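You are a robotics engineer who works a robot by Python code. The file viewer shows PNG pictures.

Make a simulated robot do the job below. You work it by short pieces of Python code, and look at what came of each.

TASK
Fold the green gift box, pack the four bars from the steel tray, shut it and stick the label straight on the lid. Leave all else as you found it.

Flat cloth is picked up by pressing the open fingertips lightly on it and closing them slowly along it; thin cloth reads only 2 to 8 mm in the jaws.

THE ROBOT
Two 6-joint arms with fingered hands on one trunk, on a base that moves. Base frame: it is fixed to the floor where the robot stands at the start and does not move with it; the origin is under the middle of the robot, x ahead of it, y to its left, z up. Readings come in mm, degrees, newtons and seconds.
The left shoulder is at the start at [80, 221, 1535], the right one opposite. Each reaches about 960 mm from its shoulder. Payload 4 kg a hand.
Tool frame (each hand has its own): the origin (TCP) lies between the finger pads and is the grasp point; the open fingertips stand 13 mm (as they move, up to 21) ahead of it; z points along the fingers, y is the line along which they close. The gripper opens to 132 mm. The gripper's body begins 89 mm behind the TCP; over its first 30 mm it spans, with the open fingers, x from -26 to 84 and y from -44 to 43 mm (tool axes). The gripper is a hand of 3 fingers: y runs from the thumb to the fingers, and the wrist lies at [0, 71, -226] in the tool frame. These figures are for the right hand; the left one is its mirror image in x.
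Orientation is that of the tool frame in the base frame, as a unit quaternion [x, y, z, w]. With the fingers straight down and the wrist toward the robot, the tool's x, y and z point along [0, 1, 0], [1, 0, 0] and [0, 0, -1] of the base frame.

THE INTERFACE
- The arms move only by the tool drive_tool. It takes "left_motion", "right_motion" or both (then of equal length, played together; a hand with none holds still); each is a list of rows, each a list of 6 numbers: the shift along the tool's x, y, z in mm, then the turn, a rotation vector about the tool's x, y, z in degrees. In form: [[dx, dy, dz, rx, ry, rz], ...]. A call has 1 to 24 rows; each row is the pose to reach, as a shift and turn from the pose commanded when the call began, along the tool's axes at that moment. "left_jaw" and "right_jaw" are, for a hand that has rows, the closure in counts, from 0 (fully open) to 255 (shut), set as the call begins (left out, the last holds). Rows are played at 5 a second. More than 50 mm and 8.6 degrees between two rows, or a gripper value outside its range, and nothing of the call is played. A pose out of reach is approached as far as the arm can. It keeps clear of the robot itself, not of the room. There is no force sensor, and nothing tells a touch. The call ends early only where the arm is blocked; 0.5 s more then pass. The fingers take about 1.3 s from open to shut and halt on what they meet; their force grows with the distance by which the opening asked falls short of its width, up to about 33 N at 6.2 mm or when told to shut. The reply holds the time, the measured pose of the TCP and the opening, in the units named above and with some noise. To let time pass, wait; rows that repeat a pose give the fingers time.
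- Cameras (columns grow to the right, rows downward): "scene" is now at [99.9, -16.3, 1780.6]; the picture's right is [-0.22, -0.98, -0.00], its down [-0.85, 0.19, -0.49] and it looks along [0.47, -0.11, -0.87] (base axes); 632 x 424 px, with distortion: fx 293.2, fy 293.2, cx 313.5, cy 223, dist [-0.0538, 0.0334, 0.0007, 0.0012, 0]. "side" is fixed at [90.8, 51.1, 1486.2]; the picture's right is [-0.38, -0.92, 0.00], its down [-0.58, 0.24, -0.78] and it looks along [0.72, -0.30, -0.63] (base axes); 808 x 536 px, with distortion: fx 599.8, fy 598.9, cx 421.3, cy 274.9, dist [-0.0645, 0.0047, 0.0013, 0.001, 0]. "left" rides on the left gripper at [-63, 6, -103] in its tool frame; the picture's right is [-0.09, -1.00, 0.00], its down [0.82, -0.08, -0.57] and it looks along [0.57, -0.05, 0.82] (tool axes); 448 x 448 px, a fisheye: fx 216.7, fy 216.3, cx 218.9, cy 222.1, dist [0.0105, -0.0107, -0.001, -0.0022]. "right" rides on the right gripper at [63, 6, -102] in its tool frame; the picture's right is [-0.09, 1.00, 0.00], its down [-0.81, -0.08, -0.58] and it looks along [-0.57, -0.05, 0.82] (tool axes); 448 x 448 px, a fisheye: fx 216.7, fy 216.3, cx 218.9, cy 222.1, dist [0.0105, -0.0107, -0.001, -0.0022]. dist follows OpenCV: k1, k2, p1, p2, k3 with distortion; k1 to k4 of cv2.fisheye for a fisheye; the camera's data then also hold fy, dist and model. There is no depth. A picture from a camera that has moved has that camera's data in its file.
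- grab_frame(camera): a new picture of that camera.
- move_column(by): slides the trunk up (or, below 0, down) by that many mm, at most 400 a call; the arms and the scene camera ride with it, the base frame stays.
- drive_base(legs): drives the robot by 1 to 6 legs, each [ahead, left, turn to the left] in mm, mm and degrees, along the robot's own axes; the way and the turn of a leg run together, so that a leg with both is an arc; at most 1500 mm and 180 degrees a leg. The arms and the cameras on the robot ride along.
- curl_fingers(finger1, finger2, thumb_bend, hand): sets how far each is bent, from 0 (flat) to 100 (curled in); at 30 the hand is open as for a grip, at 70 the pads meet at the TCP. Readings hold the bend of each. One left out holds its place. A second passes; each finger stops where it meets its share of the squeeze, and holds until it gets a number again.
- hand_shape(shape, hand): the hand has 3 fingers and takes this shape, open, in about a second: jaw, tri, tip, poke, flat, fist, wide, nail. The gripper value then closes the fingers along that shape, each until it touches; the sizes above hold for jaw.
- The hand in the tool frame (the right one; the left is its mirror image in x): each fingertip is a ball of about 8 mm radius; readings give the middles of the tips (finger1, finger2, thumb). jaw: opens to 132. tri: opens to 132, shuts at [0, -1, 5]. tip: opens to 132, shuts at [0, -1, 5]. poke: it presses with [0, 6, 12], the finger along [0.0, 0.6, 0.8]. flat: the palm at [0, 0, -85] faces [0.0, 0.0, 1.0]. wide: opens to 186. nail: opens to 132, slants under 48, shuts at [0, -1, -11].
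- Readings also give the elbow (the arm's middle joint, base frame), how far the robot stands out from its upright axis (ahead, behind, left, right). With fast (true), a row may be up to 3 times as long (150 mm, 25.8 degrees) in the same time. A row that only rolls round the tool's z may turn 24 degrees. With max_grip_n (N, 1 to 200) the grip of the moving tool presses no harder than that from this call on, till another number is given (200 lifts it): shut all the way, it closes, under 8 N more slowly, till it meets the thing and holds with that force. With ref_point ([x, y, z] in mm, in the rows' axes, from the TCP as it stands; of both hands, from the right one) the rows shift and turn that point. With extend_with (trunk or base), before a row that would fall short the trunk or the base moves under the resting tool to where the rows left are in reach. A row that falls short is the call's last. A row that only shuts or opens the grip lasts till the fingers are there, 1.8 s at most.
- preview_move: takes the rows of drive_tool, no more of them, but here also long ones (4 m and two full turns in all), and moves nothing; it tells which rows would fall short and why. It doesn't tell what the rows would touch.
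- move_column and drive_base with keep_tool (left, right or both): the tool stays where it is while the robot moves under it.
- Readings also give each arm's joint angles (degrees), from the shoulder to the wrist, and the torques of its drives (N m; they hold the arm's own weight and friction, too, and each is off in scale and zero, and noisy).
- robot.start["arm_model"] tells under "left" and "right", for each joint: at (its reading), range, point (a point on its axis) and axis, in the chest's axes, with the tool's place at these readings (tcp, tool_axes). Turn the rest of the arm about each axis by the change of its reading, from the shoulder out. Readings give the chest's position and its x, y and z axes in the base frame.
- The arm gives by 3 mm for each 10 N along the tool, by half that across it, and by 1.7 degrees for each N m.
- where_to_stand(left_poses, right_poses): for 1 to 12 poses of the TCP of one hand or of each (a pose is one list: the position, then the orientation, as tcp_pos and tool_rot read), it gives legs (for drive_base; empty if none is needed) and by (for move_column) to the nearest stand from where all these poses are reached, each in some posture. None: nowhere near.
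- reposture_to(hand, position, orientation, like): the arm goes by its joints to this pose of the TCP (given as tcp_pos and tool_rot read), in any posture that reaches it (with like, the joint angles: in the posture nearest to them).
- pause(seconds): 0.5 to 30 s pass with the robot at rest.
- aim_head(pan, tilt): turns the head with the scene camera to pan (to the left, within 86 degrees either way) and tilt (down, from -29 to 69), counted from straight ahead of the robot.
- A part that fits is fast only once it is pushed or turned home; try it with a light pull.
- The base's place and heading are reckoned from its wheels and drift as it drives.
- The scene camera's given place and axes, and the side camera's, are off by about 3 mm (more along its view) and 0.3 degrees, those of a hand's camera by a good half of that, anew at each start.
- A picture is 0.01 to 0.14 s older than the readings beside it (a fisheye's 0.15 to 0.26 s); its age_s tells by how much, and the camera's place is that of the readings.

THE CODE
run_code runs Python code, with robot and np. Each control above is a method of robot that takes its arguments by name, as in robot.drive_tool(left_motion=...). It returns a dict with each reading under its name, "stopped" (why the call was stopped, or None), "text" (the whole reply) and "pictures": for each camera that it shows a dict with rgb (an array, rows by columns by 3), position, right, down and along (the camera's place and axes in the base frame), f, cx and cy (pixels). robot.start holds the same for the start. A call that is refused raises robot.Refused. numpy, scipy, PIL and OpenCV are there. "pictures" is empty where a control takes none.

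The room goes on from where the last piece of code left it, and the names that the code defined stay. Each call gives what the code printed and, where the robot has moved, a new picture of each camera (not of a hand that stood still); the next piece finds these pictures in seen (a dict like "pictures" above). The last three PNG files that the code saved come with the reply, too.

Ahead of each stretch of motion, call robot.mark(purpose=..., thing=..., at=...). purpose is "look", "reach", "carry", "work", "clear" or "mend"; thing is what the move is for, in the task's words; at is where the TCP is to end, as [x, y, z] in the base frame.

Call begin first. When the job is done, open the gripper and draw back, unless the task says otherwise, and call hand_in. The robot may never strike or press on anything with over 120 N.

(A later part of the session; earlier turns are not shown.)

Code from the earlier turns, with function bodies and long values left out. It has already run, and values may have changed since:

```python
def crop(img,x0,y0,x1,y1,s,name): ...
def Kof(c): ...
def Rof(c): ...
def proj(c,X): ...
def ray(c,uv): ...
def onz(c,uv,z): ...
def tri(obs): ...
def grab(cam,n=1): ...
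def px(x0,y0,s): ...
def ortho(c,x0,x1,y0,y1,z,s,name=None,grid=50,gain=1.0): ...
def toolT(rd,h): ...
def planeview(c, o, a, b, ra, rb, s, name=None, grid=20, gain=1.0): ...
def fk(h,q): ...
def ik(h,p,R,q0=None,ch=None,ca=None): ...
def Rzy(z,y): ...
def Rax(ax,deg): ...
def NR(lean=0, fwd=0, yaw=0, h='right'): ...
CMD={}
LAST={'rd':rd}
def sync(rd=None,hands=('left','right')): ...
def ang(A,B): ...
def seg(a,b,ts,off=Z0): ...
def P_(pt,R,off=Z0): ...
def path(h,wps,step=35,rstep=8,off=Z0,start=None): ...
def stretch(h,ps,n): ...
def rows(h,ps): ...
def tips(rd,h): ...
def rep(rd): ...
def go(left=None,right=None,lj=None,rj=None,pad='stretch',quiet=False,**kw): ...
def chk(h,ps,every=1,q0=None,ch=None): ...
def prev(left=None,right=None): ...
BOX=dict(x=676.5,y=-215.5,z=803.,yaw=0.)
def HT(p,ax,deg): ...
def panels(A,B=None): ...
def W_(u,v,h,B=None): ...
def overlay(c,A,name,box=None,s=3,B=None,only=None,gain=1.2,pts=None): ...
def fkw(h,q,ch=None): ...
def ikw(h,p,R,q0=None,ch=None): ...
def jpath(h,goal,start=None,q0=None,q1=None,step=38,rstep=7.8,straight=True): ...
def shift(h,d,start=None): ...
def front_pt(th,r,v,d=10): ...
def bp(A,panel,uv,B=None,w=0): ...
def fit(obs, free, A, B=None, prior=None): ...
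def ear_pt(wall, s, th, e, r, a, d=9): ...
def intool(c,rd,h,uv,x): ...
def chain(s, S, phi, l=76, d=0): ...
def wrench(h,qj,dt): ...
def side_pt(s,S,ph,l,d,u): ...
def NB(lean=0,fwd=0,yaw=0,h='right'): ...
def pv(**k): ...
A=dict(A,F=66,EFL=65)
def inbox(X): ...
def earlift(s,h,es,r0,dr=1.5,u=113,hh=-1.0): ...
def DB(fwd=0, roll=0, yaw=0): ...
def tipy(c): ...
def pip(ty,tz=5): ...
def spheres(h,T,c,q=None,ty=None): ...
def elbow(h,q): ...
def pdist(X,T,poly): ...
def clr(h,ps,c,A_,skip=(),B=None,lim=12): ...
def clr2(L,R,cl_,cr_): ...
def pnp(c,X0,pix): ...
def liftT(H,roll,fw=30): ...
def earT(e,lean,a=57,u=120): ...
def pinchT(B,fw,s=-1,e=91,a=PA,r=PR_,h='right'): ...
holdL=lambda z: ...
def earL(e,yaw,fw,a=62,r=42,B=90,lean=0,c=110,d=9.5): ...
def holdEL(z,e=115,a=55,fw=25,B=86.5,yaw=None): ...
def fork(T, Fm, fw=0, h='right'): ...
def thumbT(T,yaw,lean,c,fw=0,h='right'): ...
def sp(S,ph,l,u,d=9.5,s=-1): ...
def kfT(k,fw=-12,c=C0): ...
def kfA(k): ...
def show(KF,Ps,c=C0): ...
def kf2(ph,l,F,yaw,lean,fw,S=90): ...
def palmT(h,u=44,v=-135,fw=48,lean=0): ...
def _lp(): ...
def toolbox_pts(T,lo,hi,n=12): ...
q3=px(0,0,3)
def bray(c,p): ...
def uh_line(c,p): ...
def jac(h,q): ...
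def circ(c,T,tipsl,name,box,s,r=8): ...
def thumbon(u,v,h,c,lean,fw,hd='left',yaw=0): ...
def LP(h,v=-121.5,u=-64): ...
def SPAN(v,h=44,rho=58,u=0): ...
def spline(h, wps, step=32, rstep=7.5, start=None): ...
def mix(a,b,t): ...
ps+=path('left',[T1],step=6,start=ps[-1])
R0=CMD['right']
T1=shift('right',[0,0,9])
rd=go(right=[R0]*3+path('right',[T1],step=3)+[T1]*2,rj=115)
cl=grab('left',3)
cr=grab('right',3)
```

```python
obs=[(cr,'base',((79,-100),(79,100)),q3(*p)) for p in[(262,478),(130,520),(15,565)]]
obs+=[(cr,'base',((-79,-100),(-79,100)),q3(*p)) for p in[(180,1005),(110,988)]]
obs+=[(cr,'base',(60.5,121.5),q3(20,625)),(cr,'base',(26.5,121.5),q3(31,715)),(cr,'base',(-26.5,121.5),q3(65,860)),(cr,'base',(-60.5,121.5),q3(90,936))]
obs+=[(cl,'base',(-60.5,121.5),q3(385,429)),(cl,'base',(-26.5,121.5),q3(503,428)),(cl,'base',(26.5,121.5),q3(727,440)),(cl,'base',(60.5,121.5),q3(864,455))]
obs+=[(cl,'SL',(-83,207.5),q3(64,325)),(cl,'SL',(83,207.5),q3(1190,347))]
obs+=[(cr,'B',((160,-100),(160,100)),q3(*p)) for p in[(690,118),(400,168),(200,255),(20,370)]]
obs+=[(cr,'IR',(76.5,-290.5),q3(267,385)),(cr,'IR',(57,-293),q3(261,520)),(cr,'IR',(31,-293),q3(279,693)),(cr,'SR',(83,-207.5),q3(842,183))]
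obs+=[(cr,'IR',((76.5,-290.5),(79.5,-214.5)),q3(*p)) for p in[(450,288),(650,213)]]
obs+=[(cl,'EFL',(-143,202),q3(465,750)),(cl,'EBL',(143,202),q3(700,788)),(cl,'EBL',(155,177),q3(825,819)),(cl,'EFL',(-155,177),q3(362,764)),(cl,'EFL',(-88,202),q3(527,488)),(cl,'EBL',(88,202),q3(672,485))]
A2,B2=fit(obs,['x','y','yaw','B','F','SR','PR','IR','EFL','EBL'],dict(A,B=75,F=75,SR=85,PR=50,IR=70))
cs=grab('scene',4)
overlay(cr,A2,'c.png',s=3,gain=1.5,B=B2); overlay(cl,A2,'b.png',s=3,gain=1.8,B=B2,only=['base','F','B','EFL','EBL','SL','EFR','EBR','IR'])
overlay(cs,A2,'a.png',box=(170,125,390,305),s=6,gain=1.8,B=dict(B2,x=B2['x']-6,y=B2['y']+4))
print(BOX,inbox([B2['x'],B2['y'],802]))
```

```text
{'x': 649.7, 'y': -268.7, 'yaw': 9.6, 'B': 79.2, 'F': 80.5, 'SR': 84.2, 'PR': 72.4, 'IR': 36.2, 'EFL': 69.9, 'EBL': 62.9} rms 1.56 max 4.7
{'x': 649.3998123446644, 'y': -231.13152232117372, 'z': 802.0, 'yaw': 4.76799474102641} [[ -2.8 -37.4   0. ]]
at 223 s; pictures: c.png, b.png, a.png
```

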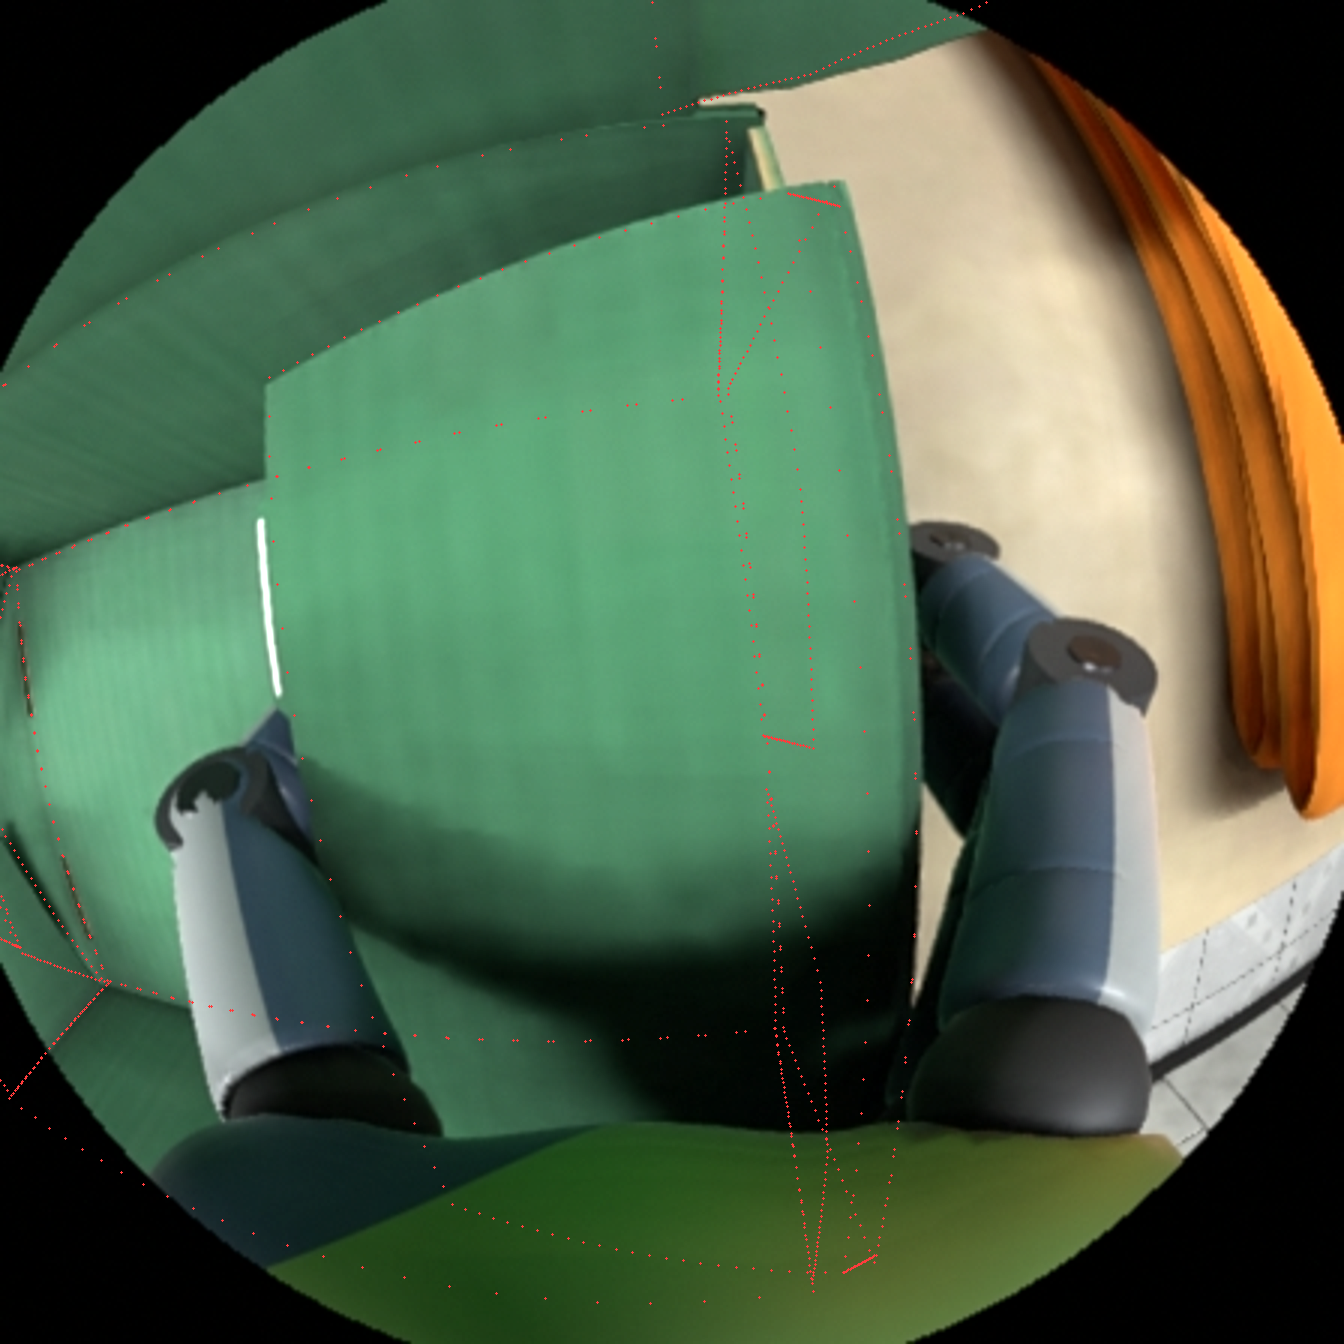

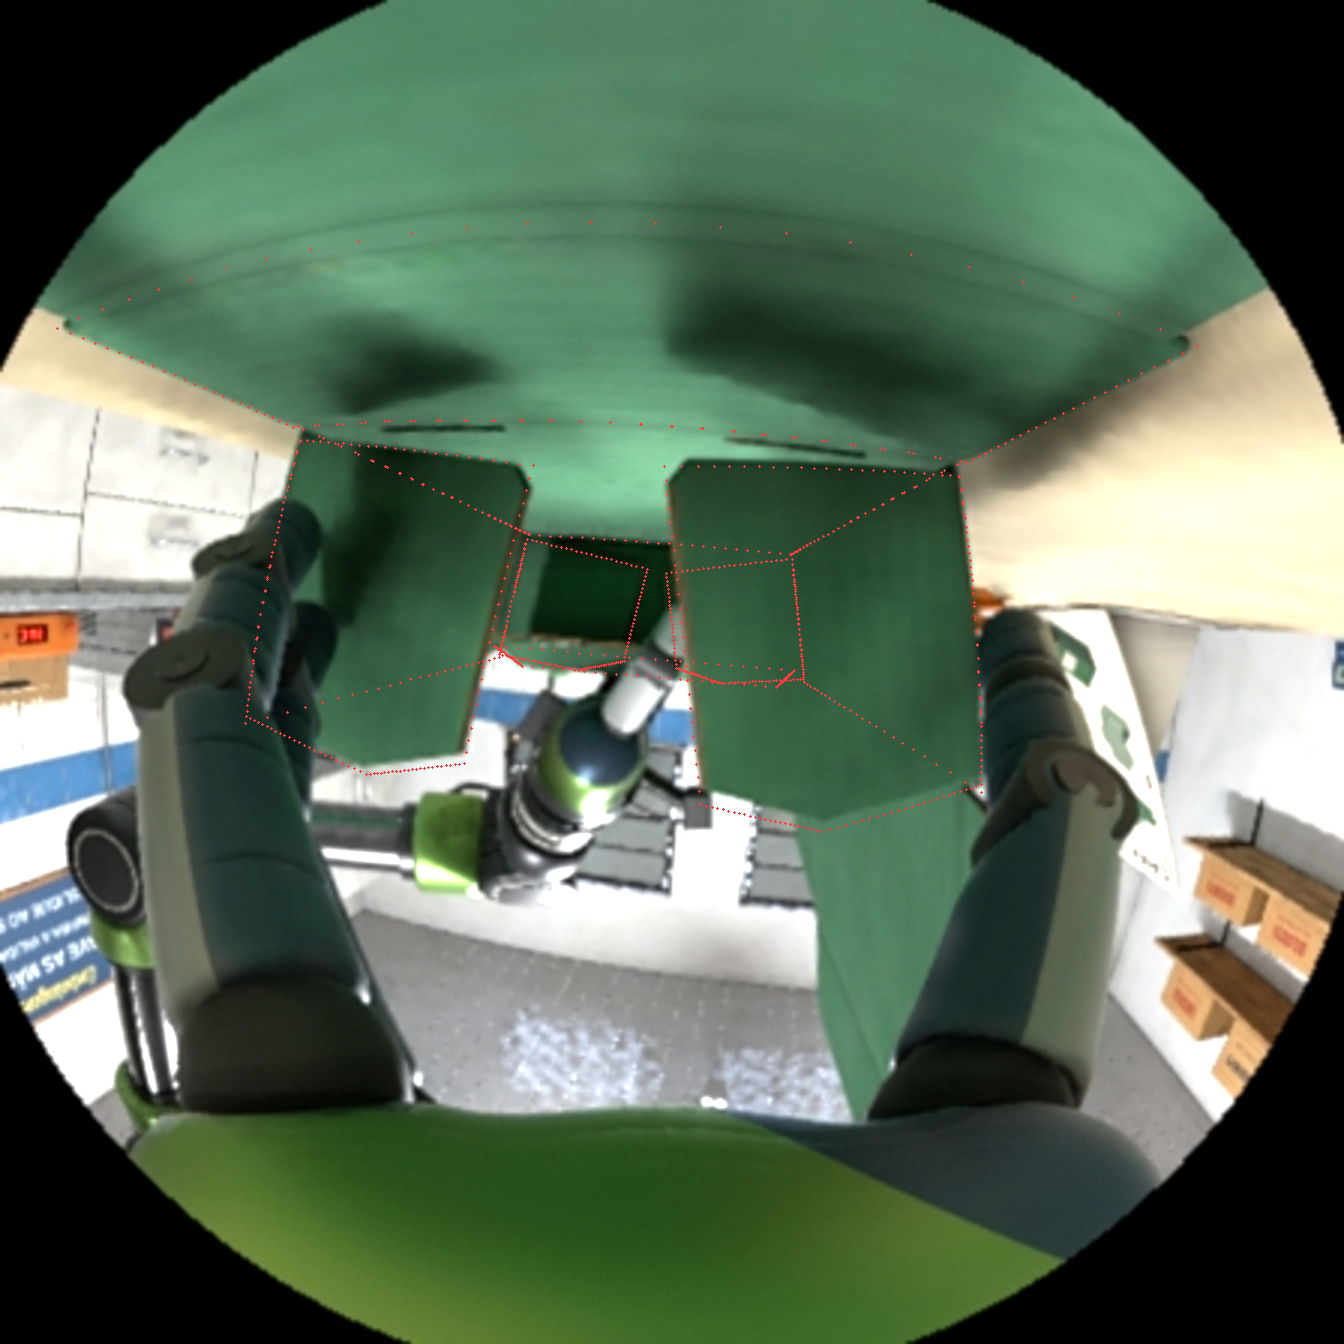

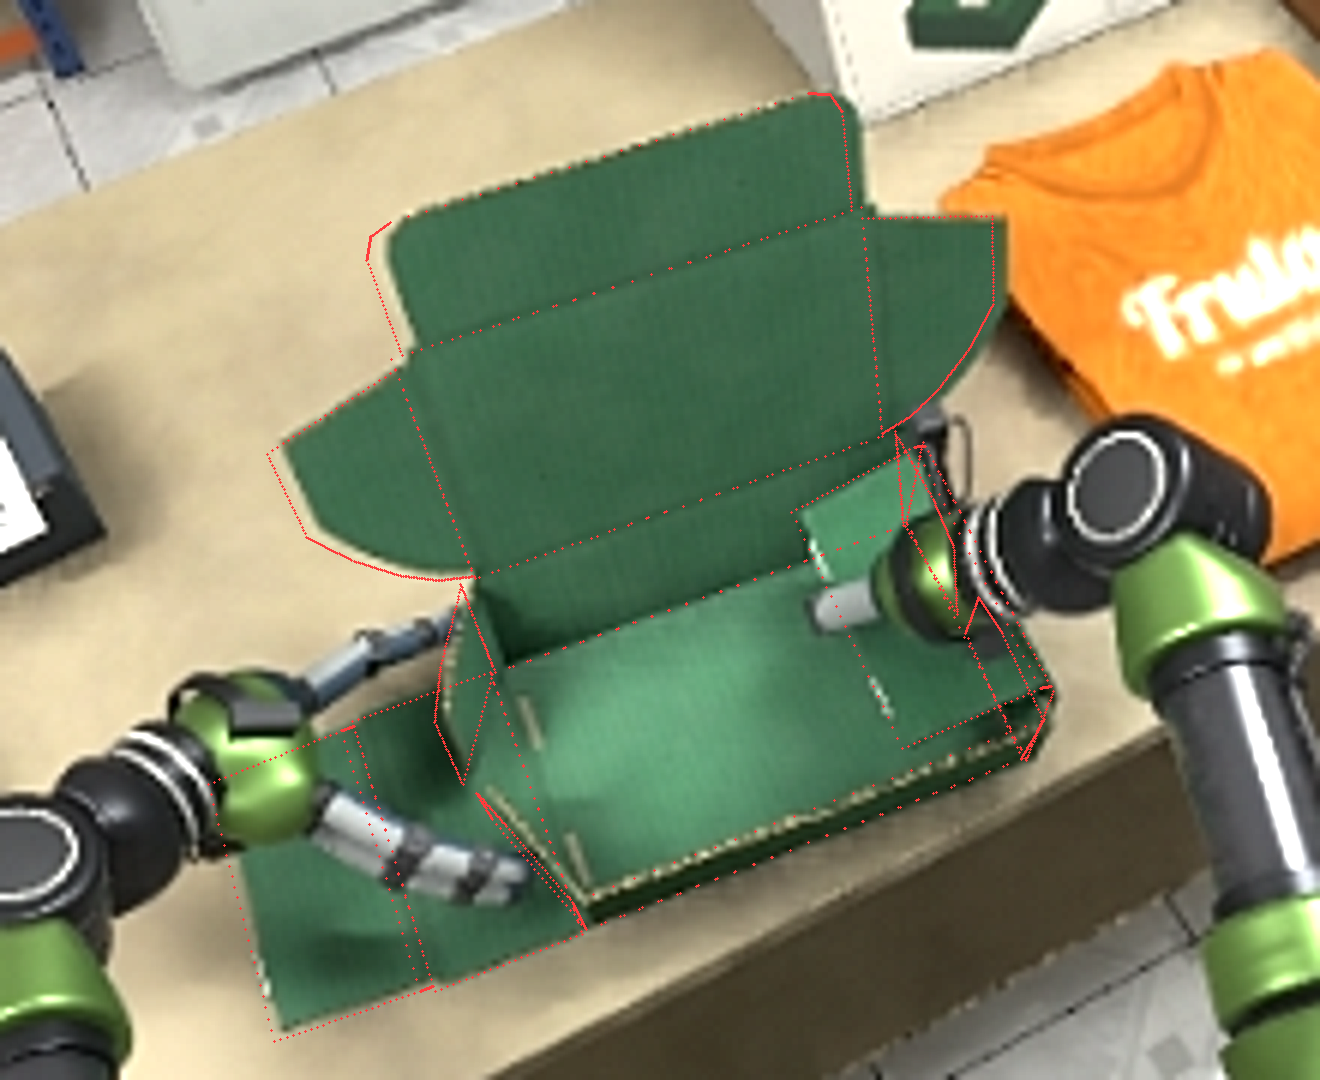

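```python
cr=grab('right',8); cs=grab('scene',8); cl=grab('left',6)
overlay(cr,None,'a.png',box=(215,20,305,100),s=12,gain=1.9)
overlay(cs,None,'b.png',box=(300,185,360,265),s=14,gain=2.4)
overlay(cl,None,'c.png',box=(155,165,245,235),s=12,gain=3.0)
print(inbox(cr['position']))
```

```text
[[  41.8 -146.6  145.9]]
at 223 s; pictures: a.png, b.png, c.png
```

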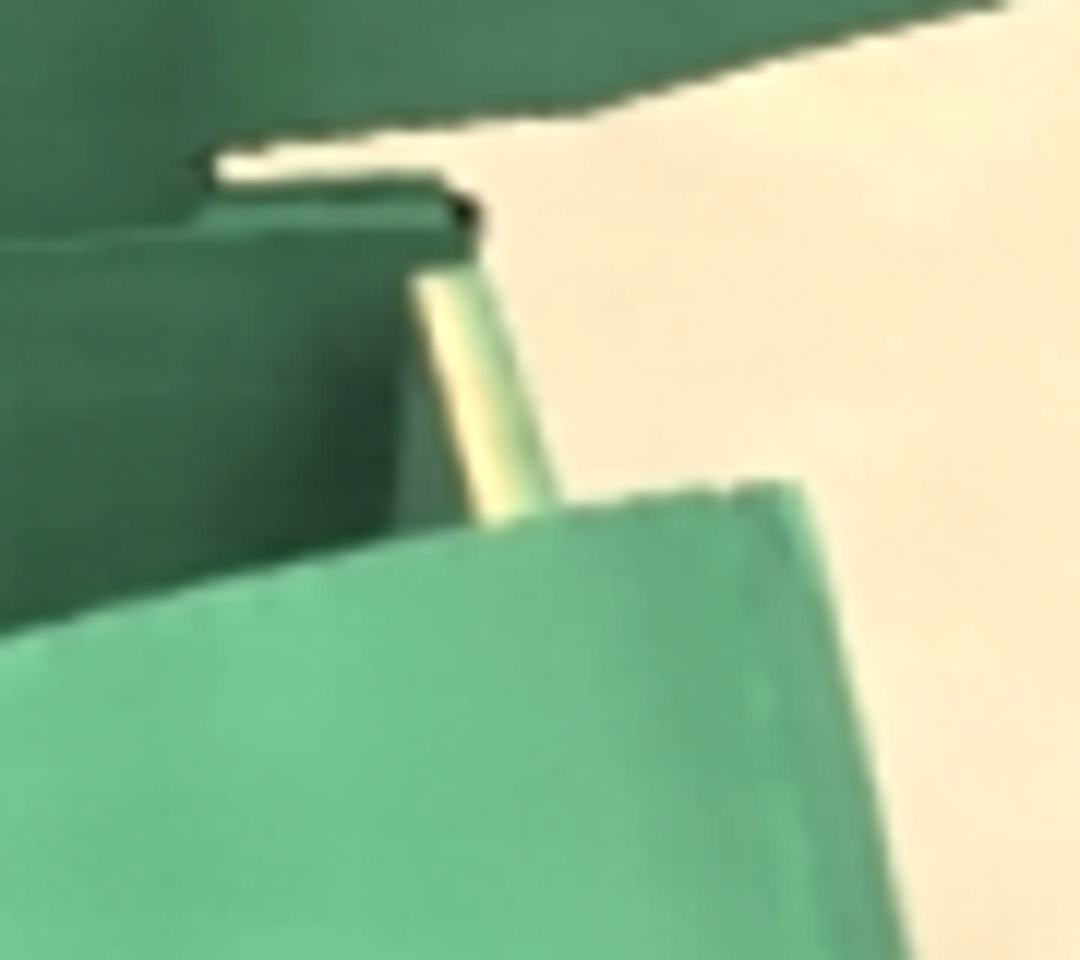

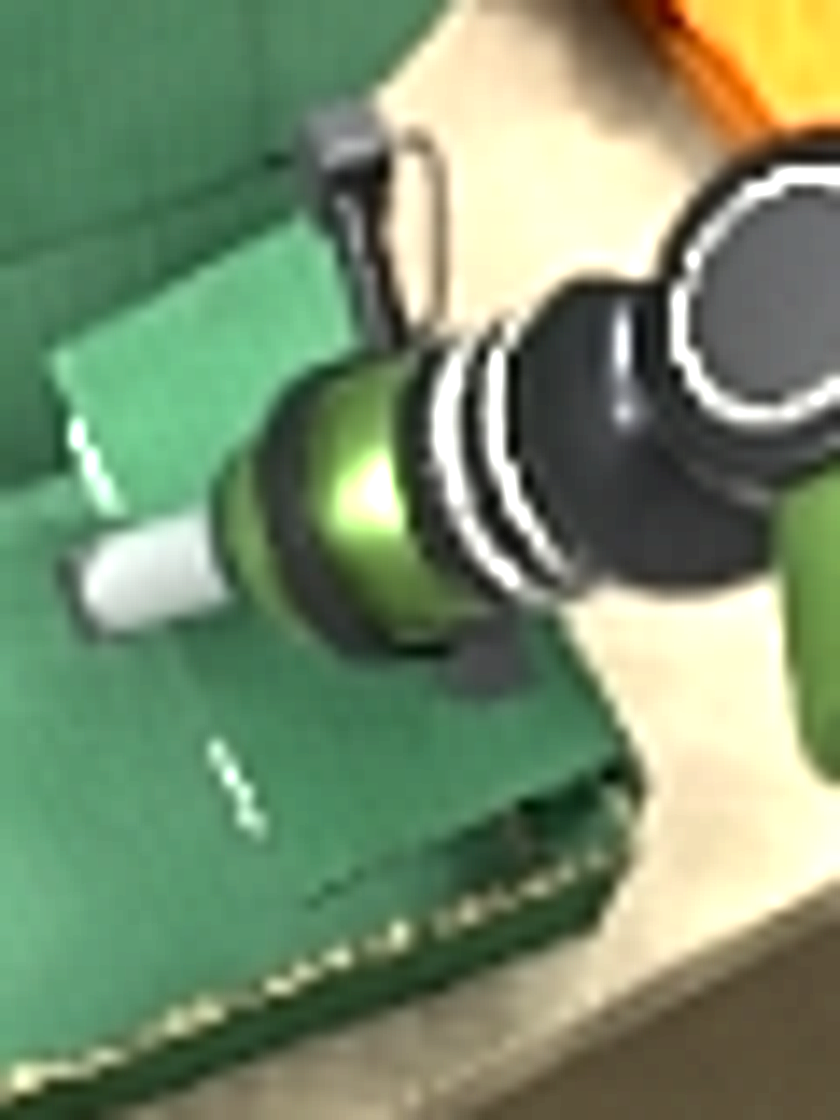

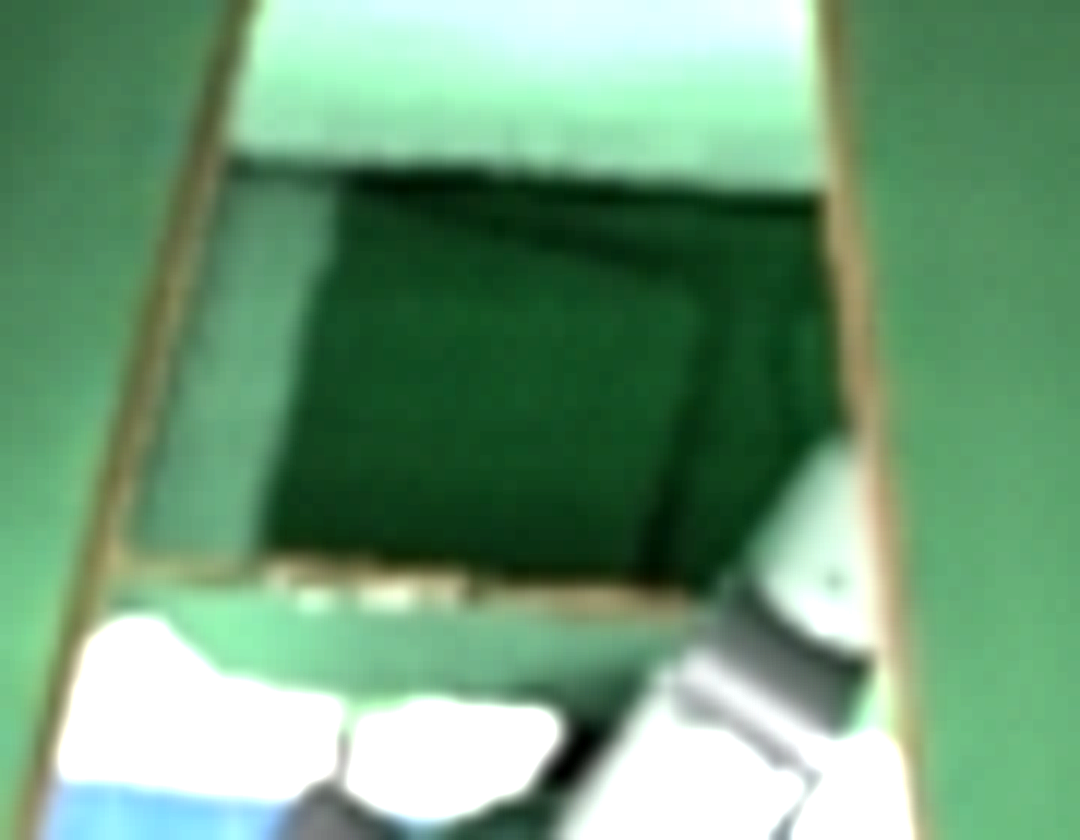

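```python
BOX.update({k:float(B2[k]) for k in('x','y','yaw')}); Rb=Rax([0,0,1],BOX['yaw']); dv=Rb[:,1]
A.update({k:float(A2[k]) for k in('F','B','EFL','EBL')}); A.update(SR=84,PR=48,IR=60)
print('tips R',inbox(tips(LAST['rd'],'right')),'cam',inbox(cr['position']),'\ntips L',inbox(tips(LAST['rd'],'left')))
for p in[(846,183),(908,520),(920,780),(912,1000),(764,115),(698,118)]:
    o,d=bray(cr,q3(*p)); print(p,[ (h,(o+d*(h-o[2])/d[2]).round(1)[:2].tolist()) for h in(76,80,84)])
for p in[(267,385),(263,520),(281,693)]:
    o,d=bray(cr,q3(*p)); print(p,[ (h,(o+d*(h-o[2])/d[2]).round(1)[:2].tolist()) for h in(62,67,72)])
for p in[(262,478),(130,520),(15,565),(180,1005),(110,988),(20,625),(31,715),(65,860),(90,936)]: print(inbox(onz(cr,q3(*p),802)),end='')
print((Rb.T@CMD['right'][1]).round(2),inbox(CMD['right'][0]))
```

```text
tips R [[  41.3 -145.2   26.9]
 [  21.2 -144.2   15.7]
 [  32.8  -61.8   21.2]] cam [[  35.2 -112.6  145.9]] 
tips L [[-59.4 156.6  33. ]
 [-59.8 145.1  53.9]
 [ 90.8 136.5  43.6]]
(846, 183) [(76, [85.7, -138.7]), (80, [82.8, -137.2]), (84, [79.9, -135.7])]
(908, 520) [(76, [41.4, -138.2]), (80, [41.0, -136.7]), (84, [40.7, -135.2])]
(920, 780) [(76, [11.7, -137.5]), (80, [13.0, -136.0]), (84, [14.4, -134.6])]
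(912, 1000) [(76, [-19.5, -137.2]), (80, [-16.3, -135.8]), (84, [-13.2, -134.3])]
(764, 115) [(76, [98.1, -130.4]), (80, [94.5, -129.3]), (84, [90.9, -128.3])]
(698, 118) [(76, [98.0, -121.7]), (80, [94.4, -121.2]), (84, [90.8, -120.7])]
(267, 385) [(62, [77.1, -52.1]), (67, [74.6, -55.7]), (72, [72.1, -59.3])]
(263, 520) [(62, [55.3, -50.8]), (67, [54.1, -54.5]), (72, [52.9, -58.2])]
(281, 693) [(62, [28.7, -50.7]), (67, [29.1, -54.4]), (72, [29.4, -58.0])]
[[81.6 -5.4  0. ]][[82.2 50.7  0. ]][[ 83.4 128.6   0. ]][[-83.9  81.1   0. ]][[-85.1 127.8   0. ]][[ 60.6 127.2   0. ]][[ 27.  127.3   0. ]][[-29.1 126.7   0. ]][[-61.2 127.1   0. ]][[ 0.9 -0.   0.5]
 [-0.  -1.  -0. ]
 [ 0.5  0.  -0.9]] [[  30.3 -106.    26. ]]
at 223 s; pictures: none, as the robot has not moved
```

```python
R0=CMD['right']
Ra=(W_(27,-97,28),R0[1]); Rb_=(W_(16,-97,94),NB(6,27))
Rc,cc=fork((12,-82,97),(12,-153,79),26,'right'); print(cc,inbox(Rc[0]),(Rb.T@Rc[1]).round(2))
pr1=[R0,Ra,Ra]; pr1+=path('right',[Rb_],step=17,start=Ra); pr2=path('right',[Rc],step=8,rstep=4,start=Rb_)
Lw=SPAN(140,44,60,u=-2)
pl=[CMD['left']]*2+path('left',[Lw],step=6,rstep=2)
A3=dict(A,SR=86,PR=46,IR=57); Bx=dict(BOX,y=BOX['y']-2.5)
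clr('right',pr1[2:],20,A3,B=Bx,lim=15); clr('right',pr2,np.linspace(20,cc,len(pr2)),A3,B=Bx,lim=15)
chk('right',pr1+pr2,every=2); chk('left',pl,every=2)
robot.mark(purpose='mend',thing='right inner wall of the gift box',at=[float(x) for x in Rc[0]])
go(left=pl,right=pr1,lj=0,rj=20,pad='hold',max_grip_n=200,quiet=True)
rd=go(right=pr2+[Rc],rj=cc)
cl=grab('left',3); cr=grab('right',3)
overlay(cl,A3,'b.png',s=3,gain=1.8,only=['base','F','B','SL'])
overlay(cr,A3,'c.png',s=3,gain=1.5,B=Bx,only=['base','B','IR','SR'])
print(inbox(tips(rd,'left')),inbox(tips(rd,'right')))
```

```text
146.34264485776828 [[  10.  -118.5   92. ]] [[ 0.9 -0.   0.4]
 [-0.1 -1.   0.2]
 [ 0.4 -0.2 -0.9]]
right clear {'base': (14.6, 0, 'th0'), 'EFR': (3.8, 0, 'f26'), 'SR': (-4.6, 0, 'f26'), 'PR': (-5.0, 0, 'f26'), 'IR': (-3.8, 0, 'f26'), 'table': (11.8, 0, 'f20')}
right clear {'SR': (7.0, 2, 'f20'), 'PR': (7.8, 2, 'f20'), 'IR': (10.0, 2, 'th0')}
right 10 rows; worst 0.0 qmin [  1.4   1.1   0.   88.6  46.2 -92.4  63. ] qmax [ 11.6   3.3   0.   96.6  59.5 -74.9  67.6] end [ 11.6   3.3   0.   93.7  59.5 -92.4  67.2]
left 5 rows; worst 0.0 qmin [  8.   -7.7   0.   81.6  69.1 -49.8 163.9] qmax [ 10.1  -2.9   0.   86.2  69.9 -43.3 167. ] end [  8.   -7.7   0.   86.2  69.1 -43.3 167. ]
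t 227.6 stopped None chest [132.2, -213.5, 1440.3]
left tcp [ 624.9 -129.5  845.7] err [ 0.6  1.5 -0.3] aerr [ 0.1  0.  -0.2] w 183.2 q [8.6, -7.6, 0.0, 86.4, 69.1, -44.2, 166.9]
   tips [[521.8, -129.8, 841.1], [525.7, -141.8, 861.2], [722.9, -101.5, 852.7]] local [[-12.3, 101.7, -12.1], [11.3, 99.9, -11.3], [0.3, -101.3, -13.5]] tq [1.37, 5.29, -0.62, 9.43, 0.95, -0.15, 0.39]
right tcp [ 679.8 -386.6  893.7] err [ 0.4 -2.8 -0.3] aerr [-0.  -0.1  0.2] w 57.3 q [11.8, 2.9, 0.0, 94.5, 59.6, -92.7, 67.1]
   tips [[698.4, -419.7, 884.6], [677.4, -421.0, 875.3], [675.1, -349.1, 899.5]] local [[11.4, 36.9, 5.6], [-11.6, 37.0, 5.0], [0.0, -38.0, 4.0]] tq [-0.94, 11.06, -0.62, 6.11, 0.69, 0.16, -0.17]
[[-102.8  158.3   39.1]
 [-101.   145.8   59.2]
 [ 100.2  152.5   50.7]] [[  22.8 -157.    82.6]
 [   1.8 -154.9   73.3]
 [  11.6  -83.6   97.5]]
at 228 s; pictures: scene, right, left, side, b.png, c.png
```

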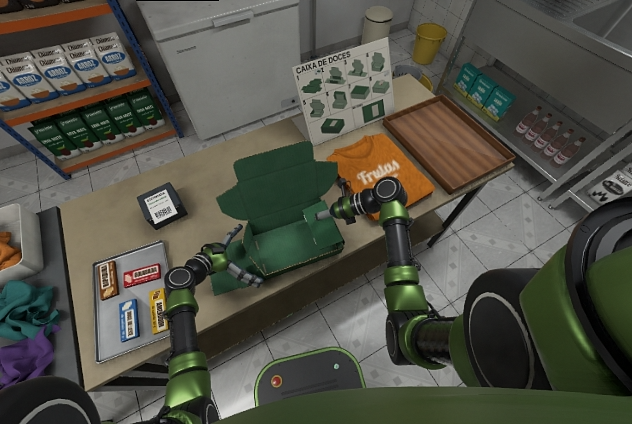

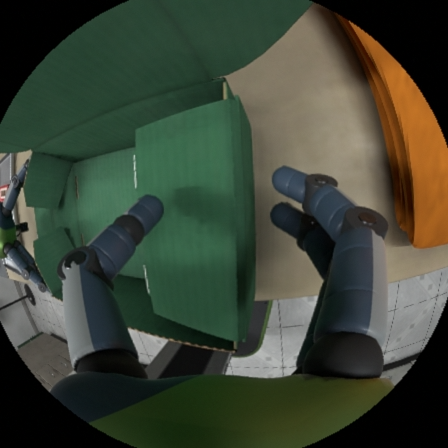

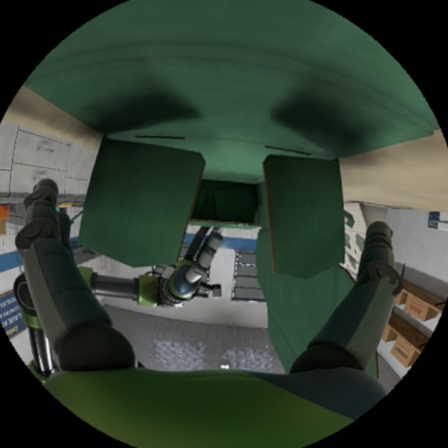

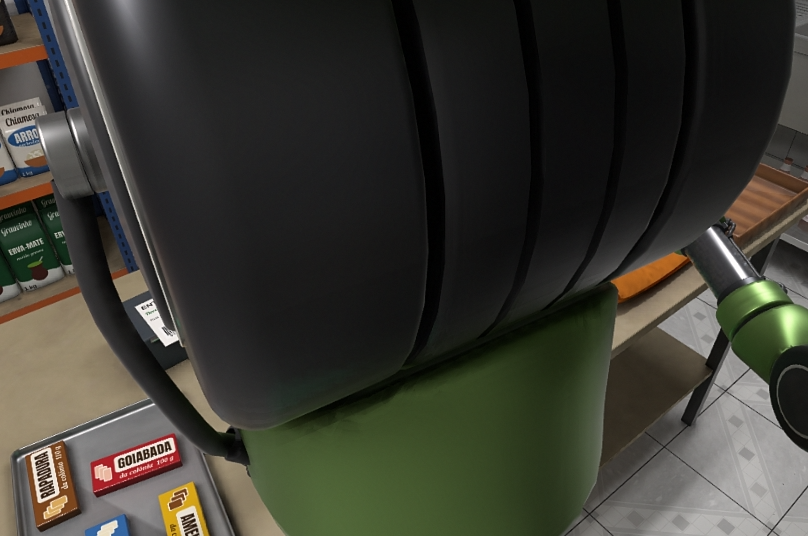

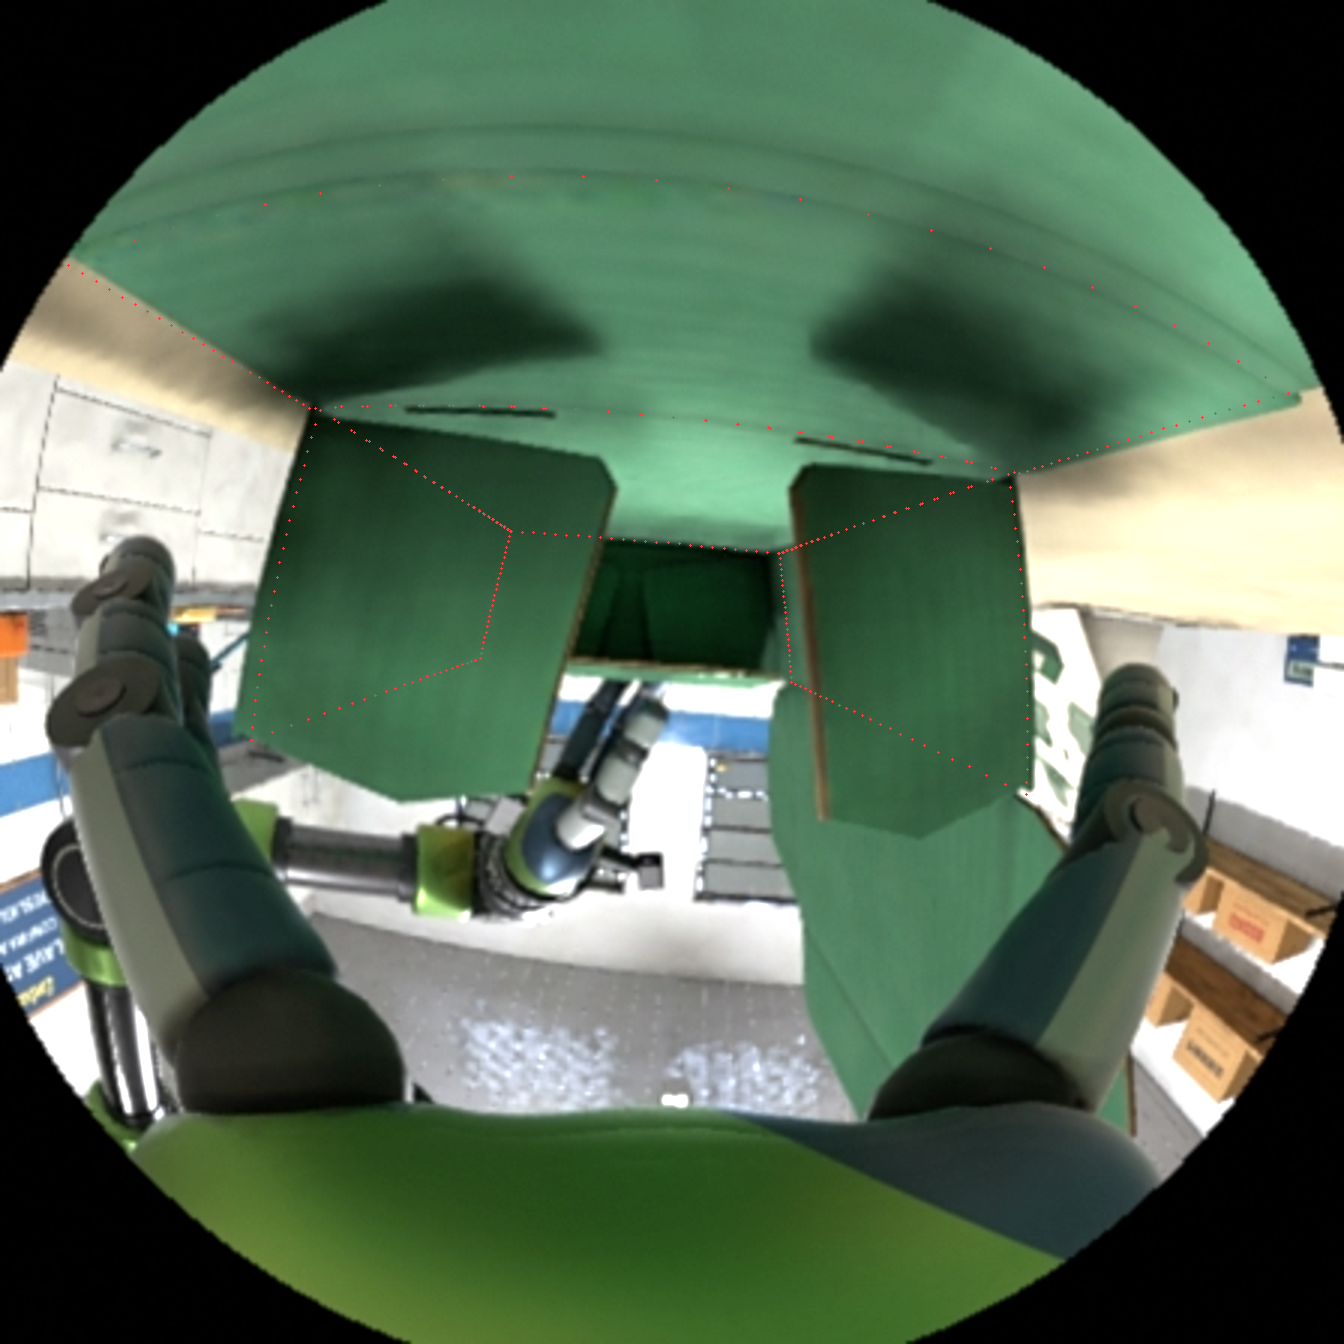

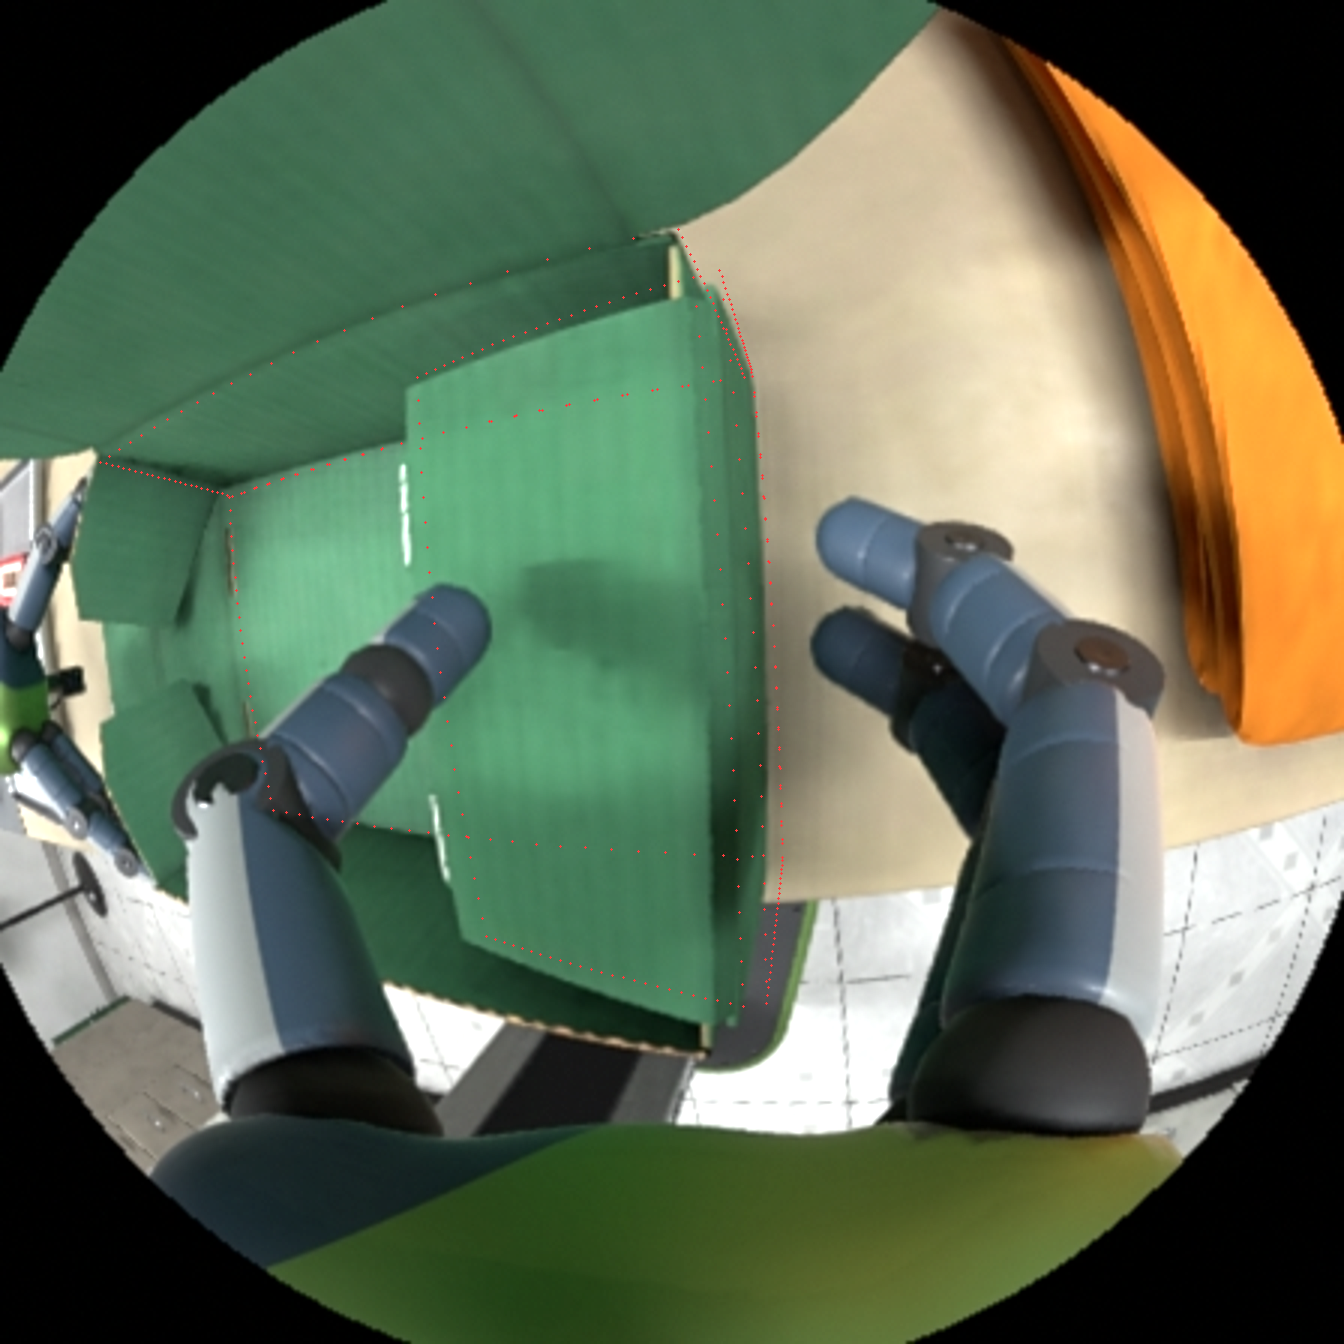

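```python
obs=[(cr,'base',((79,-100),(79,100)),q3(*p)) for p in[(400,442),(300,468)]]+[(cr,'base',((-79,-100),(-79,100)),q3(*p)) for p in[(430,836),(350,824)]]
obs+=[(cr,'base',((-80,-128.7),(80,-128.7)),q3(*p)) for p in[(753,385),(765,620),(767,850)]]
obs+=[(cl,'base',(-60.5,121.5),q3(407,409)),(cl,'base',(-26.5,121.5),q3(553,414)),(cl,'base',(26.5,121.5),q3(797,440)),(cl,'base',(60.5,121.5),q3(929,462))]
obs+=[(cl,'SL',(83,207.5),q3(1300,397))]
obs+=[(cr,'B',((160,-100),(160,100)),q3(*p)) for p in[(630,240),(400,313),(200,400)]]
obs+=[(cr,'F',((-160,-100),(-160,100)),q3(*p)) for p in[(700,1055),(400,990)]]+[(cr,'F',(-160,-126),q3(708,1055)),(cr,'B',(160,-126),q3(678,232))]
obs+=[(cr,'IR',(76.5,-290.5),q3(407,386)),(cr,'IR',(-76.5,-290.5),q3(463,939)),(cr,'SR',(83,-207.5),q3(710,286)),(cr,'SR',(-83,-207.5),q3(733,1025))]
obs+=[(cr,'IR',((76.5,-290.5),(79.5,-214.5)),q3(650,305)),(cr,'IR',((-76.5,-290.5),(-79.5,-214.5)),q3(650,1005))]
obs+=[(cl,'IR',((76.5,-290.5),(-76.5,-290.5)),q3(660,665))]
obs+=[(cl,'F',(-160,126),q3(237,735)),(cl,'B',(160,126),q3(1026,795))]
A2,B2=fit(obs,['x','y','yaw','B','F','SR','PR','IR'],A3)
overlay(cr,A2,'c.png',s=3,gain=1.5,B=B2,only=['base','B','IR','SR','F','PR'])
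```

```text
{'x': 647.8, 'y': -267.7, 'yaw': 8.1, 'B': 77.9, 'F': 76.6, 'SR': 87.6, 'PR': 57.8, 'IR': 45.1} rms 1.39 max 3.5
at 228 s; pictures: c.png
```

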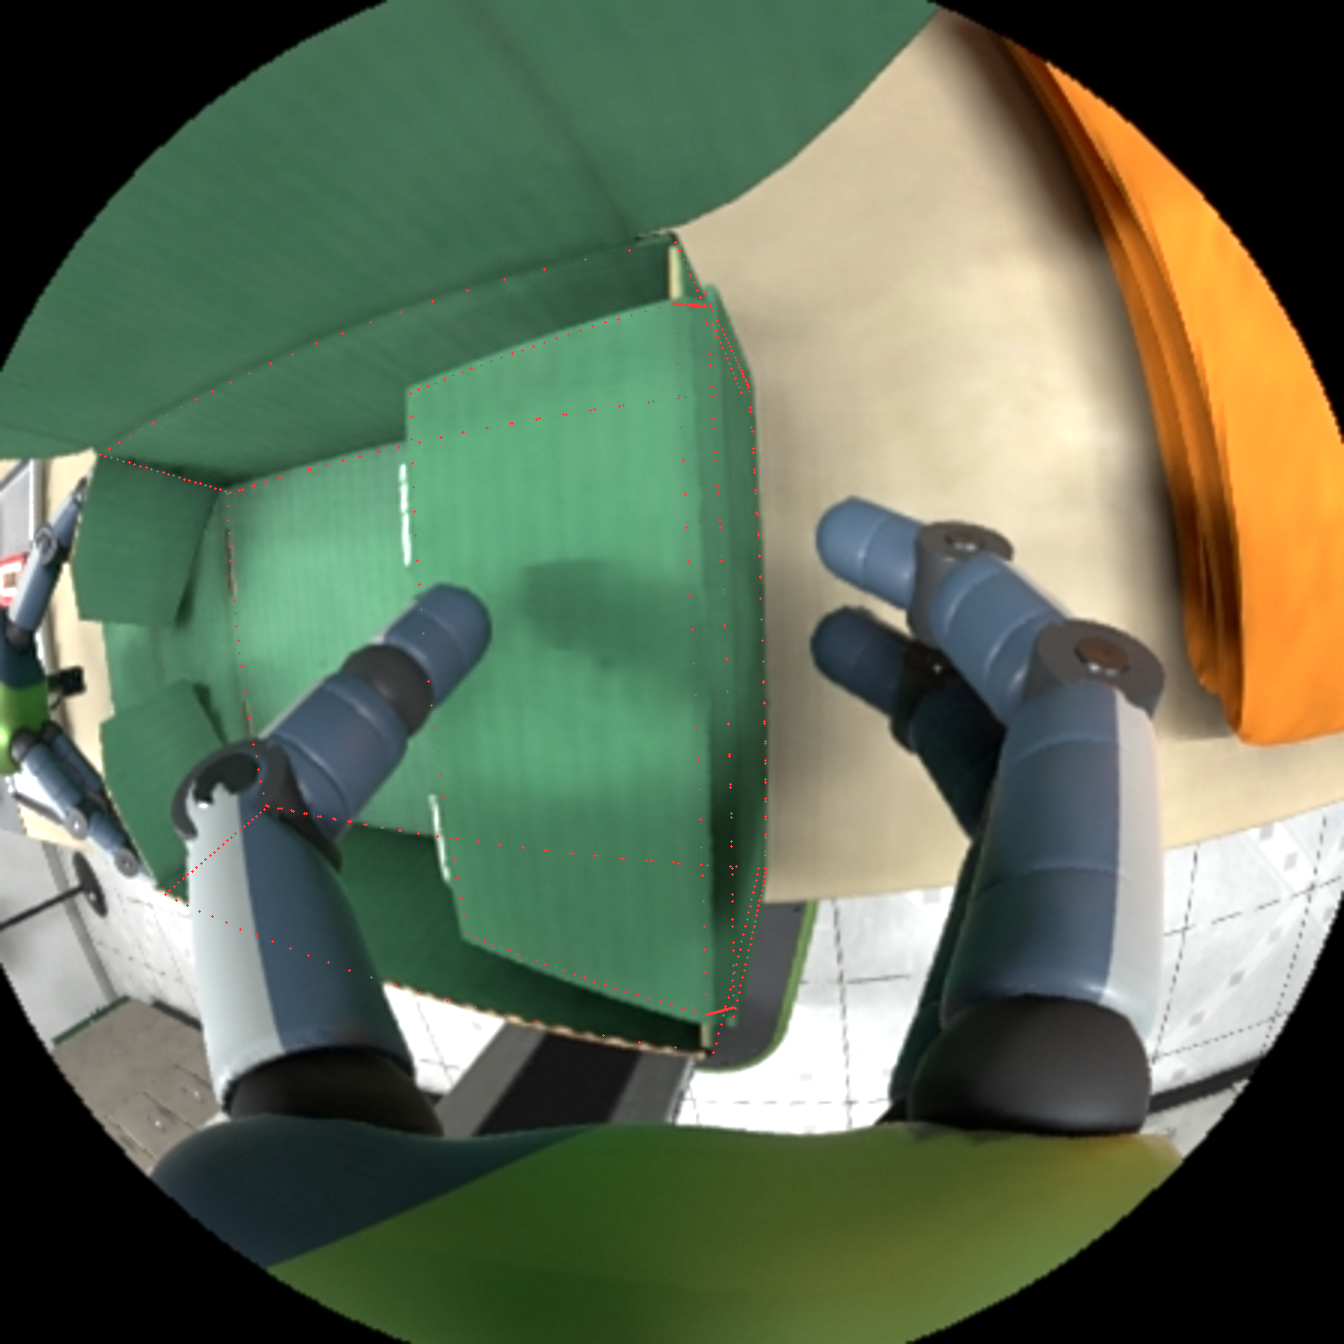

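```python
BOX.update({k:float(B2[k]) for k in('x','y','yaw')}); Rb=Rax([0,0,1],BOX['yaw']); dv=Rb[:,1]
A.update({k:float(A2[k]) for k in('F','B','SR')})
def FK(T,F_,fw=26): 
    T=np.array(T,float)+[0,2,0]; F_=np.array(F_,float)+[0,2,0]; return fork(T,F_,fw,'right')
w=[FK((10,-83,88),(10,-142,75)),FK((10,-82,70),(10,-141,57)),FK((10,-83.5,53),(10,-142.5,41))]
print([round(x[1]) for x in w])
ps=path('right',[w[0][0]],step=5)+path('right',[w[1][0],w[2][0]],step=8,start=w[0][0])
robot.mark(purpose='work',thing='right inner wall of the gift box',at=[float(x) for x in ps[-1][0]])
rd=go(right=ps+[ps[-1]],rj=171)
cl=grab('left',3); cr=grab('right',3)
overlay(cl,A,'b.png',s=3,gain=1.8,only=['base','F','B','SL'])
overlay(cr,A,'c.png',s=3,gain=1.5,only=['base','B','SR'])
print(inbox(tips(rd,'left')),inbox(tips(rd,'right')))
```

```text
[171, 171, 172]
t 230.3 stopped None chest [127.6, -214.4, 1439.6]
left tcp [ 625.5 -128.9  846.6] err [1.2 2.1 0.6] aerr [-0.1  0.  -0.2] w 183.2 q [8.6, -7.5, 0.0, 86.1, 69.2, -44.1, 166.8]
   tips [[522.4, -129.2, 842.0], [526.3, -141.2, 862.1], [723.5, -100.9, 853.5]] local [[-12.3, 101.7, -12.1], [11.3, 99.9, -11.3], [0.3, -101.3, -13.5]] tq [1.4, 5.15, -0.72, 9.9, 0.89, -0.17, 0.46]
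right tcp [ 670.6 -377.8  865.3] err [-0.8 -0.5 12.2] aerr [ 2.  -0.6  0.1] w 46.8 q [10.2, 0.7, 0.0, 92.0, 58.7, -87.1, 64.0]
   tips [[687.5, -404.2, 859.1], [666.2, -406.0, 848.3], [667.5, -343.5, 869.7]] local [[11.8, 29.2, 5.3], [-12.1, 30.5, 5.3], [0.0, -34.5, 4.1]] tq [0.15, 1.3, -0.69, -3.21, -3.9, -0.28, 0.47]
[[-104.6  154.8   40. ]
 [-102.5  142.3   60.1]
 [  98.5  154.5   51.5]] [[  20.2 -140.7   57.1]
 [  -1.1 -139.5   46.3]
 [   8.9  -77.8   67.7]]
at 230 s; pictures: scene, right, side, b.png, c.png
```

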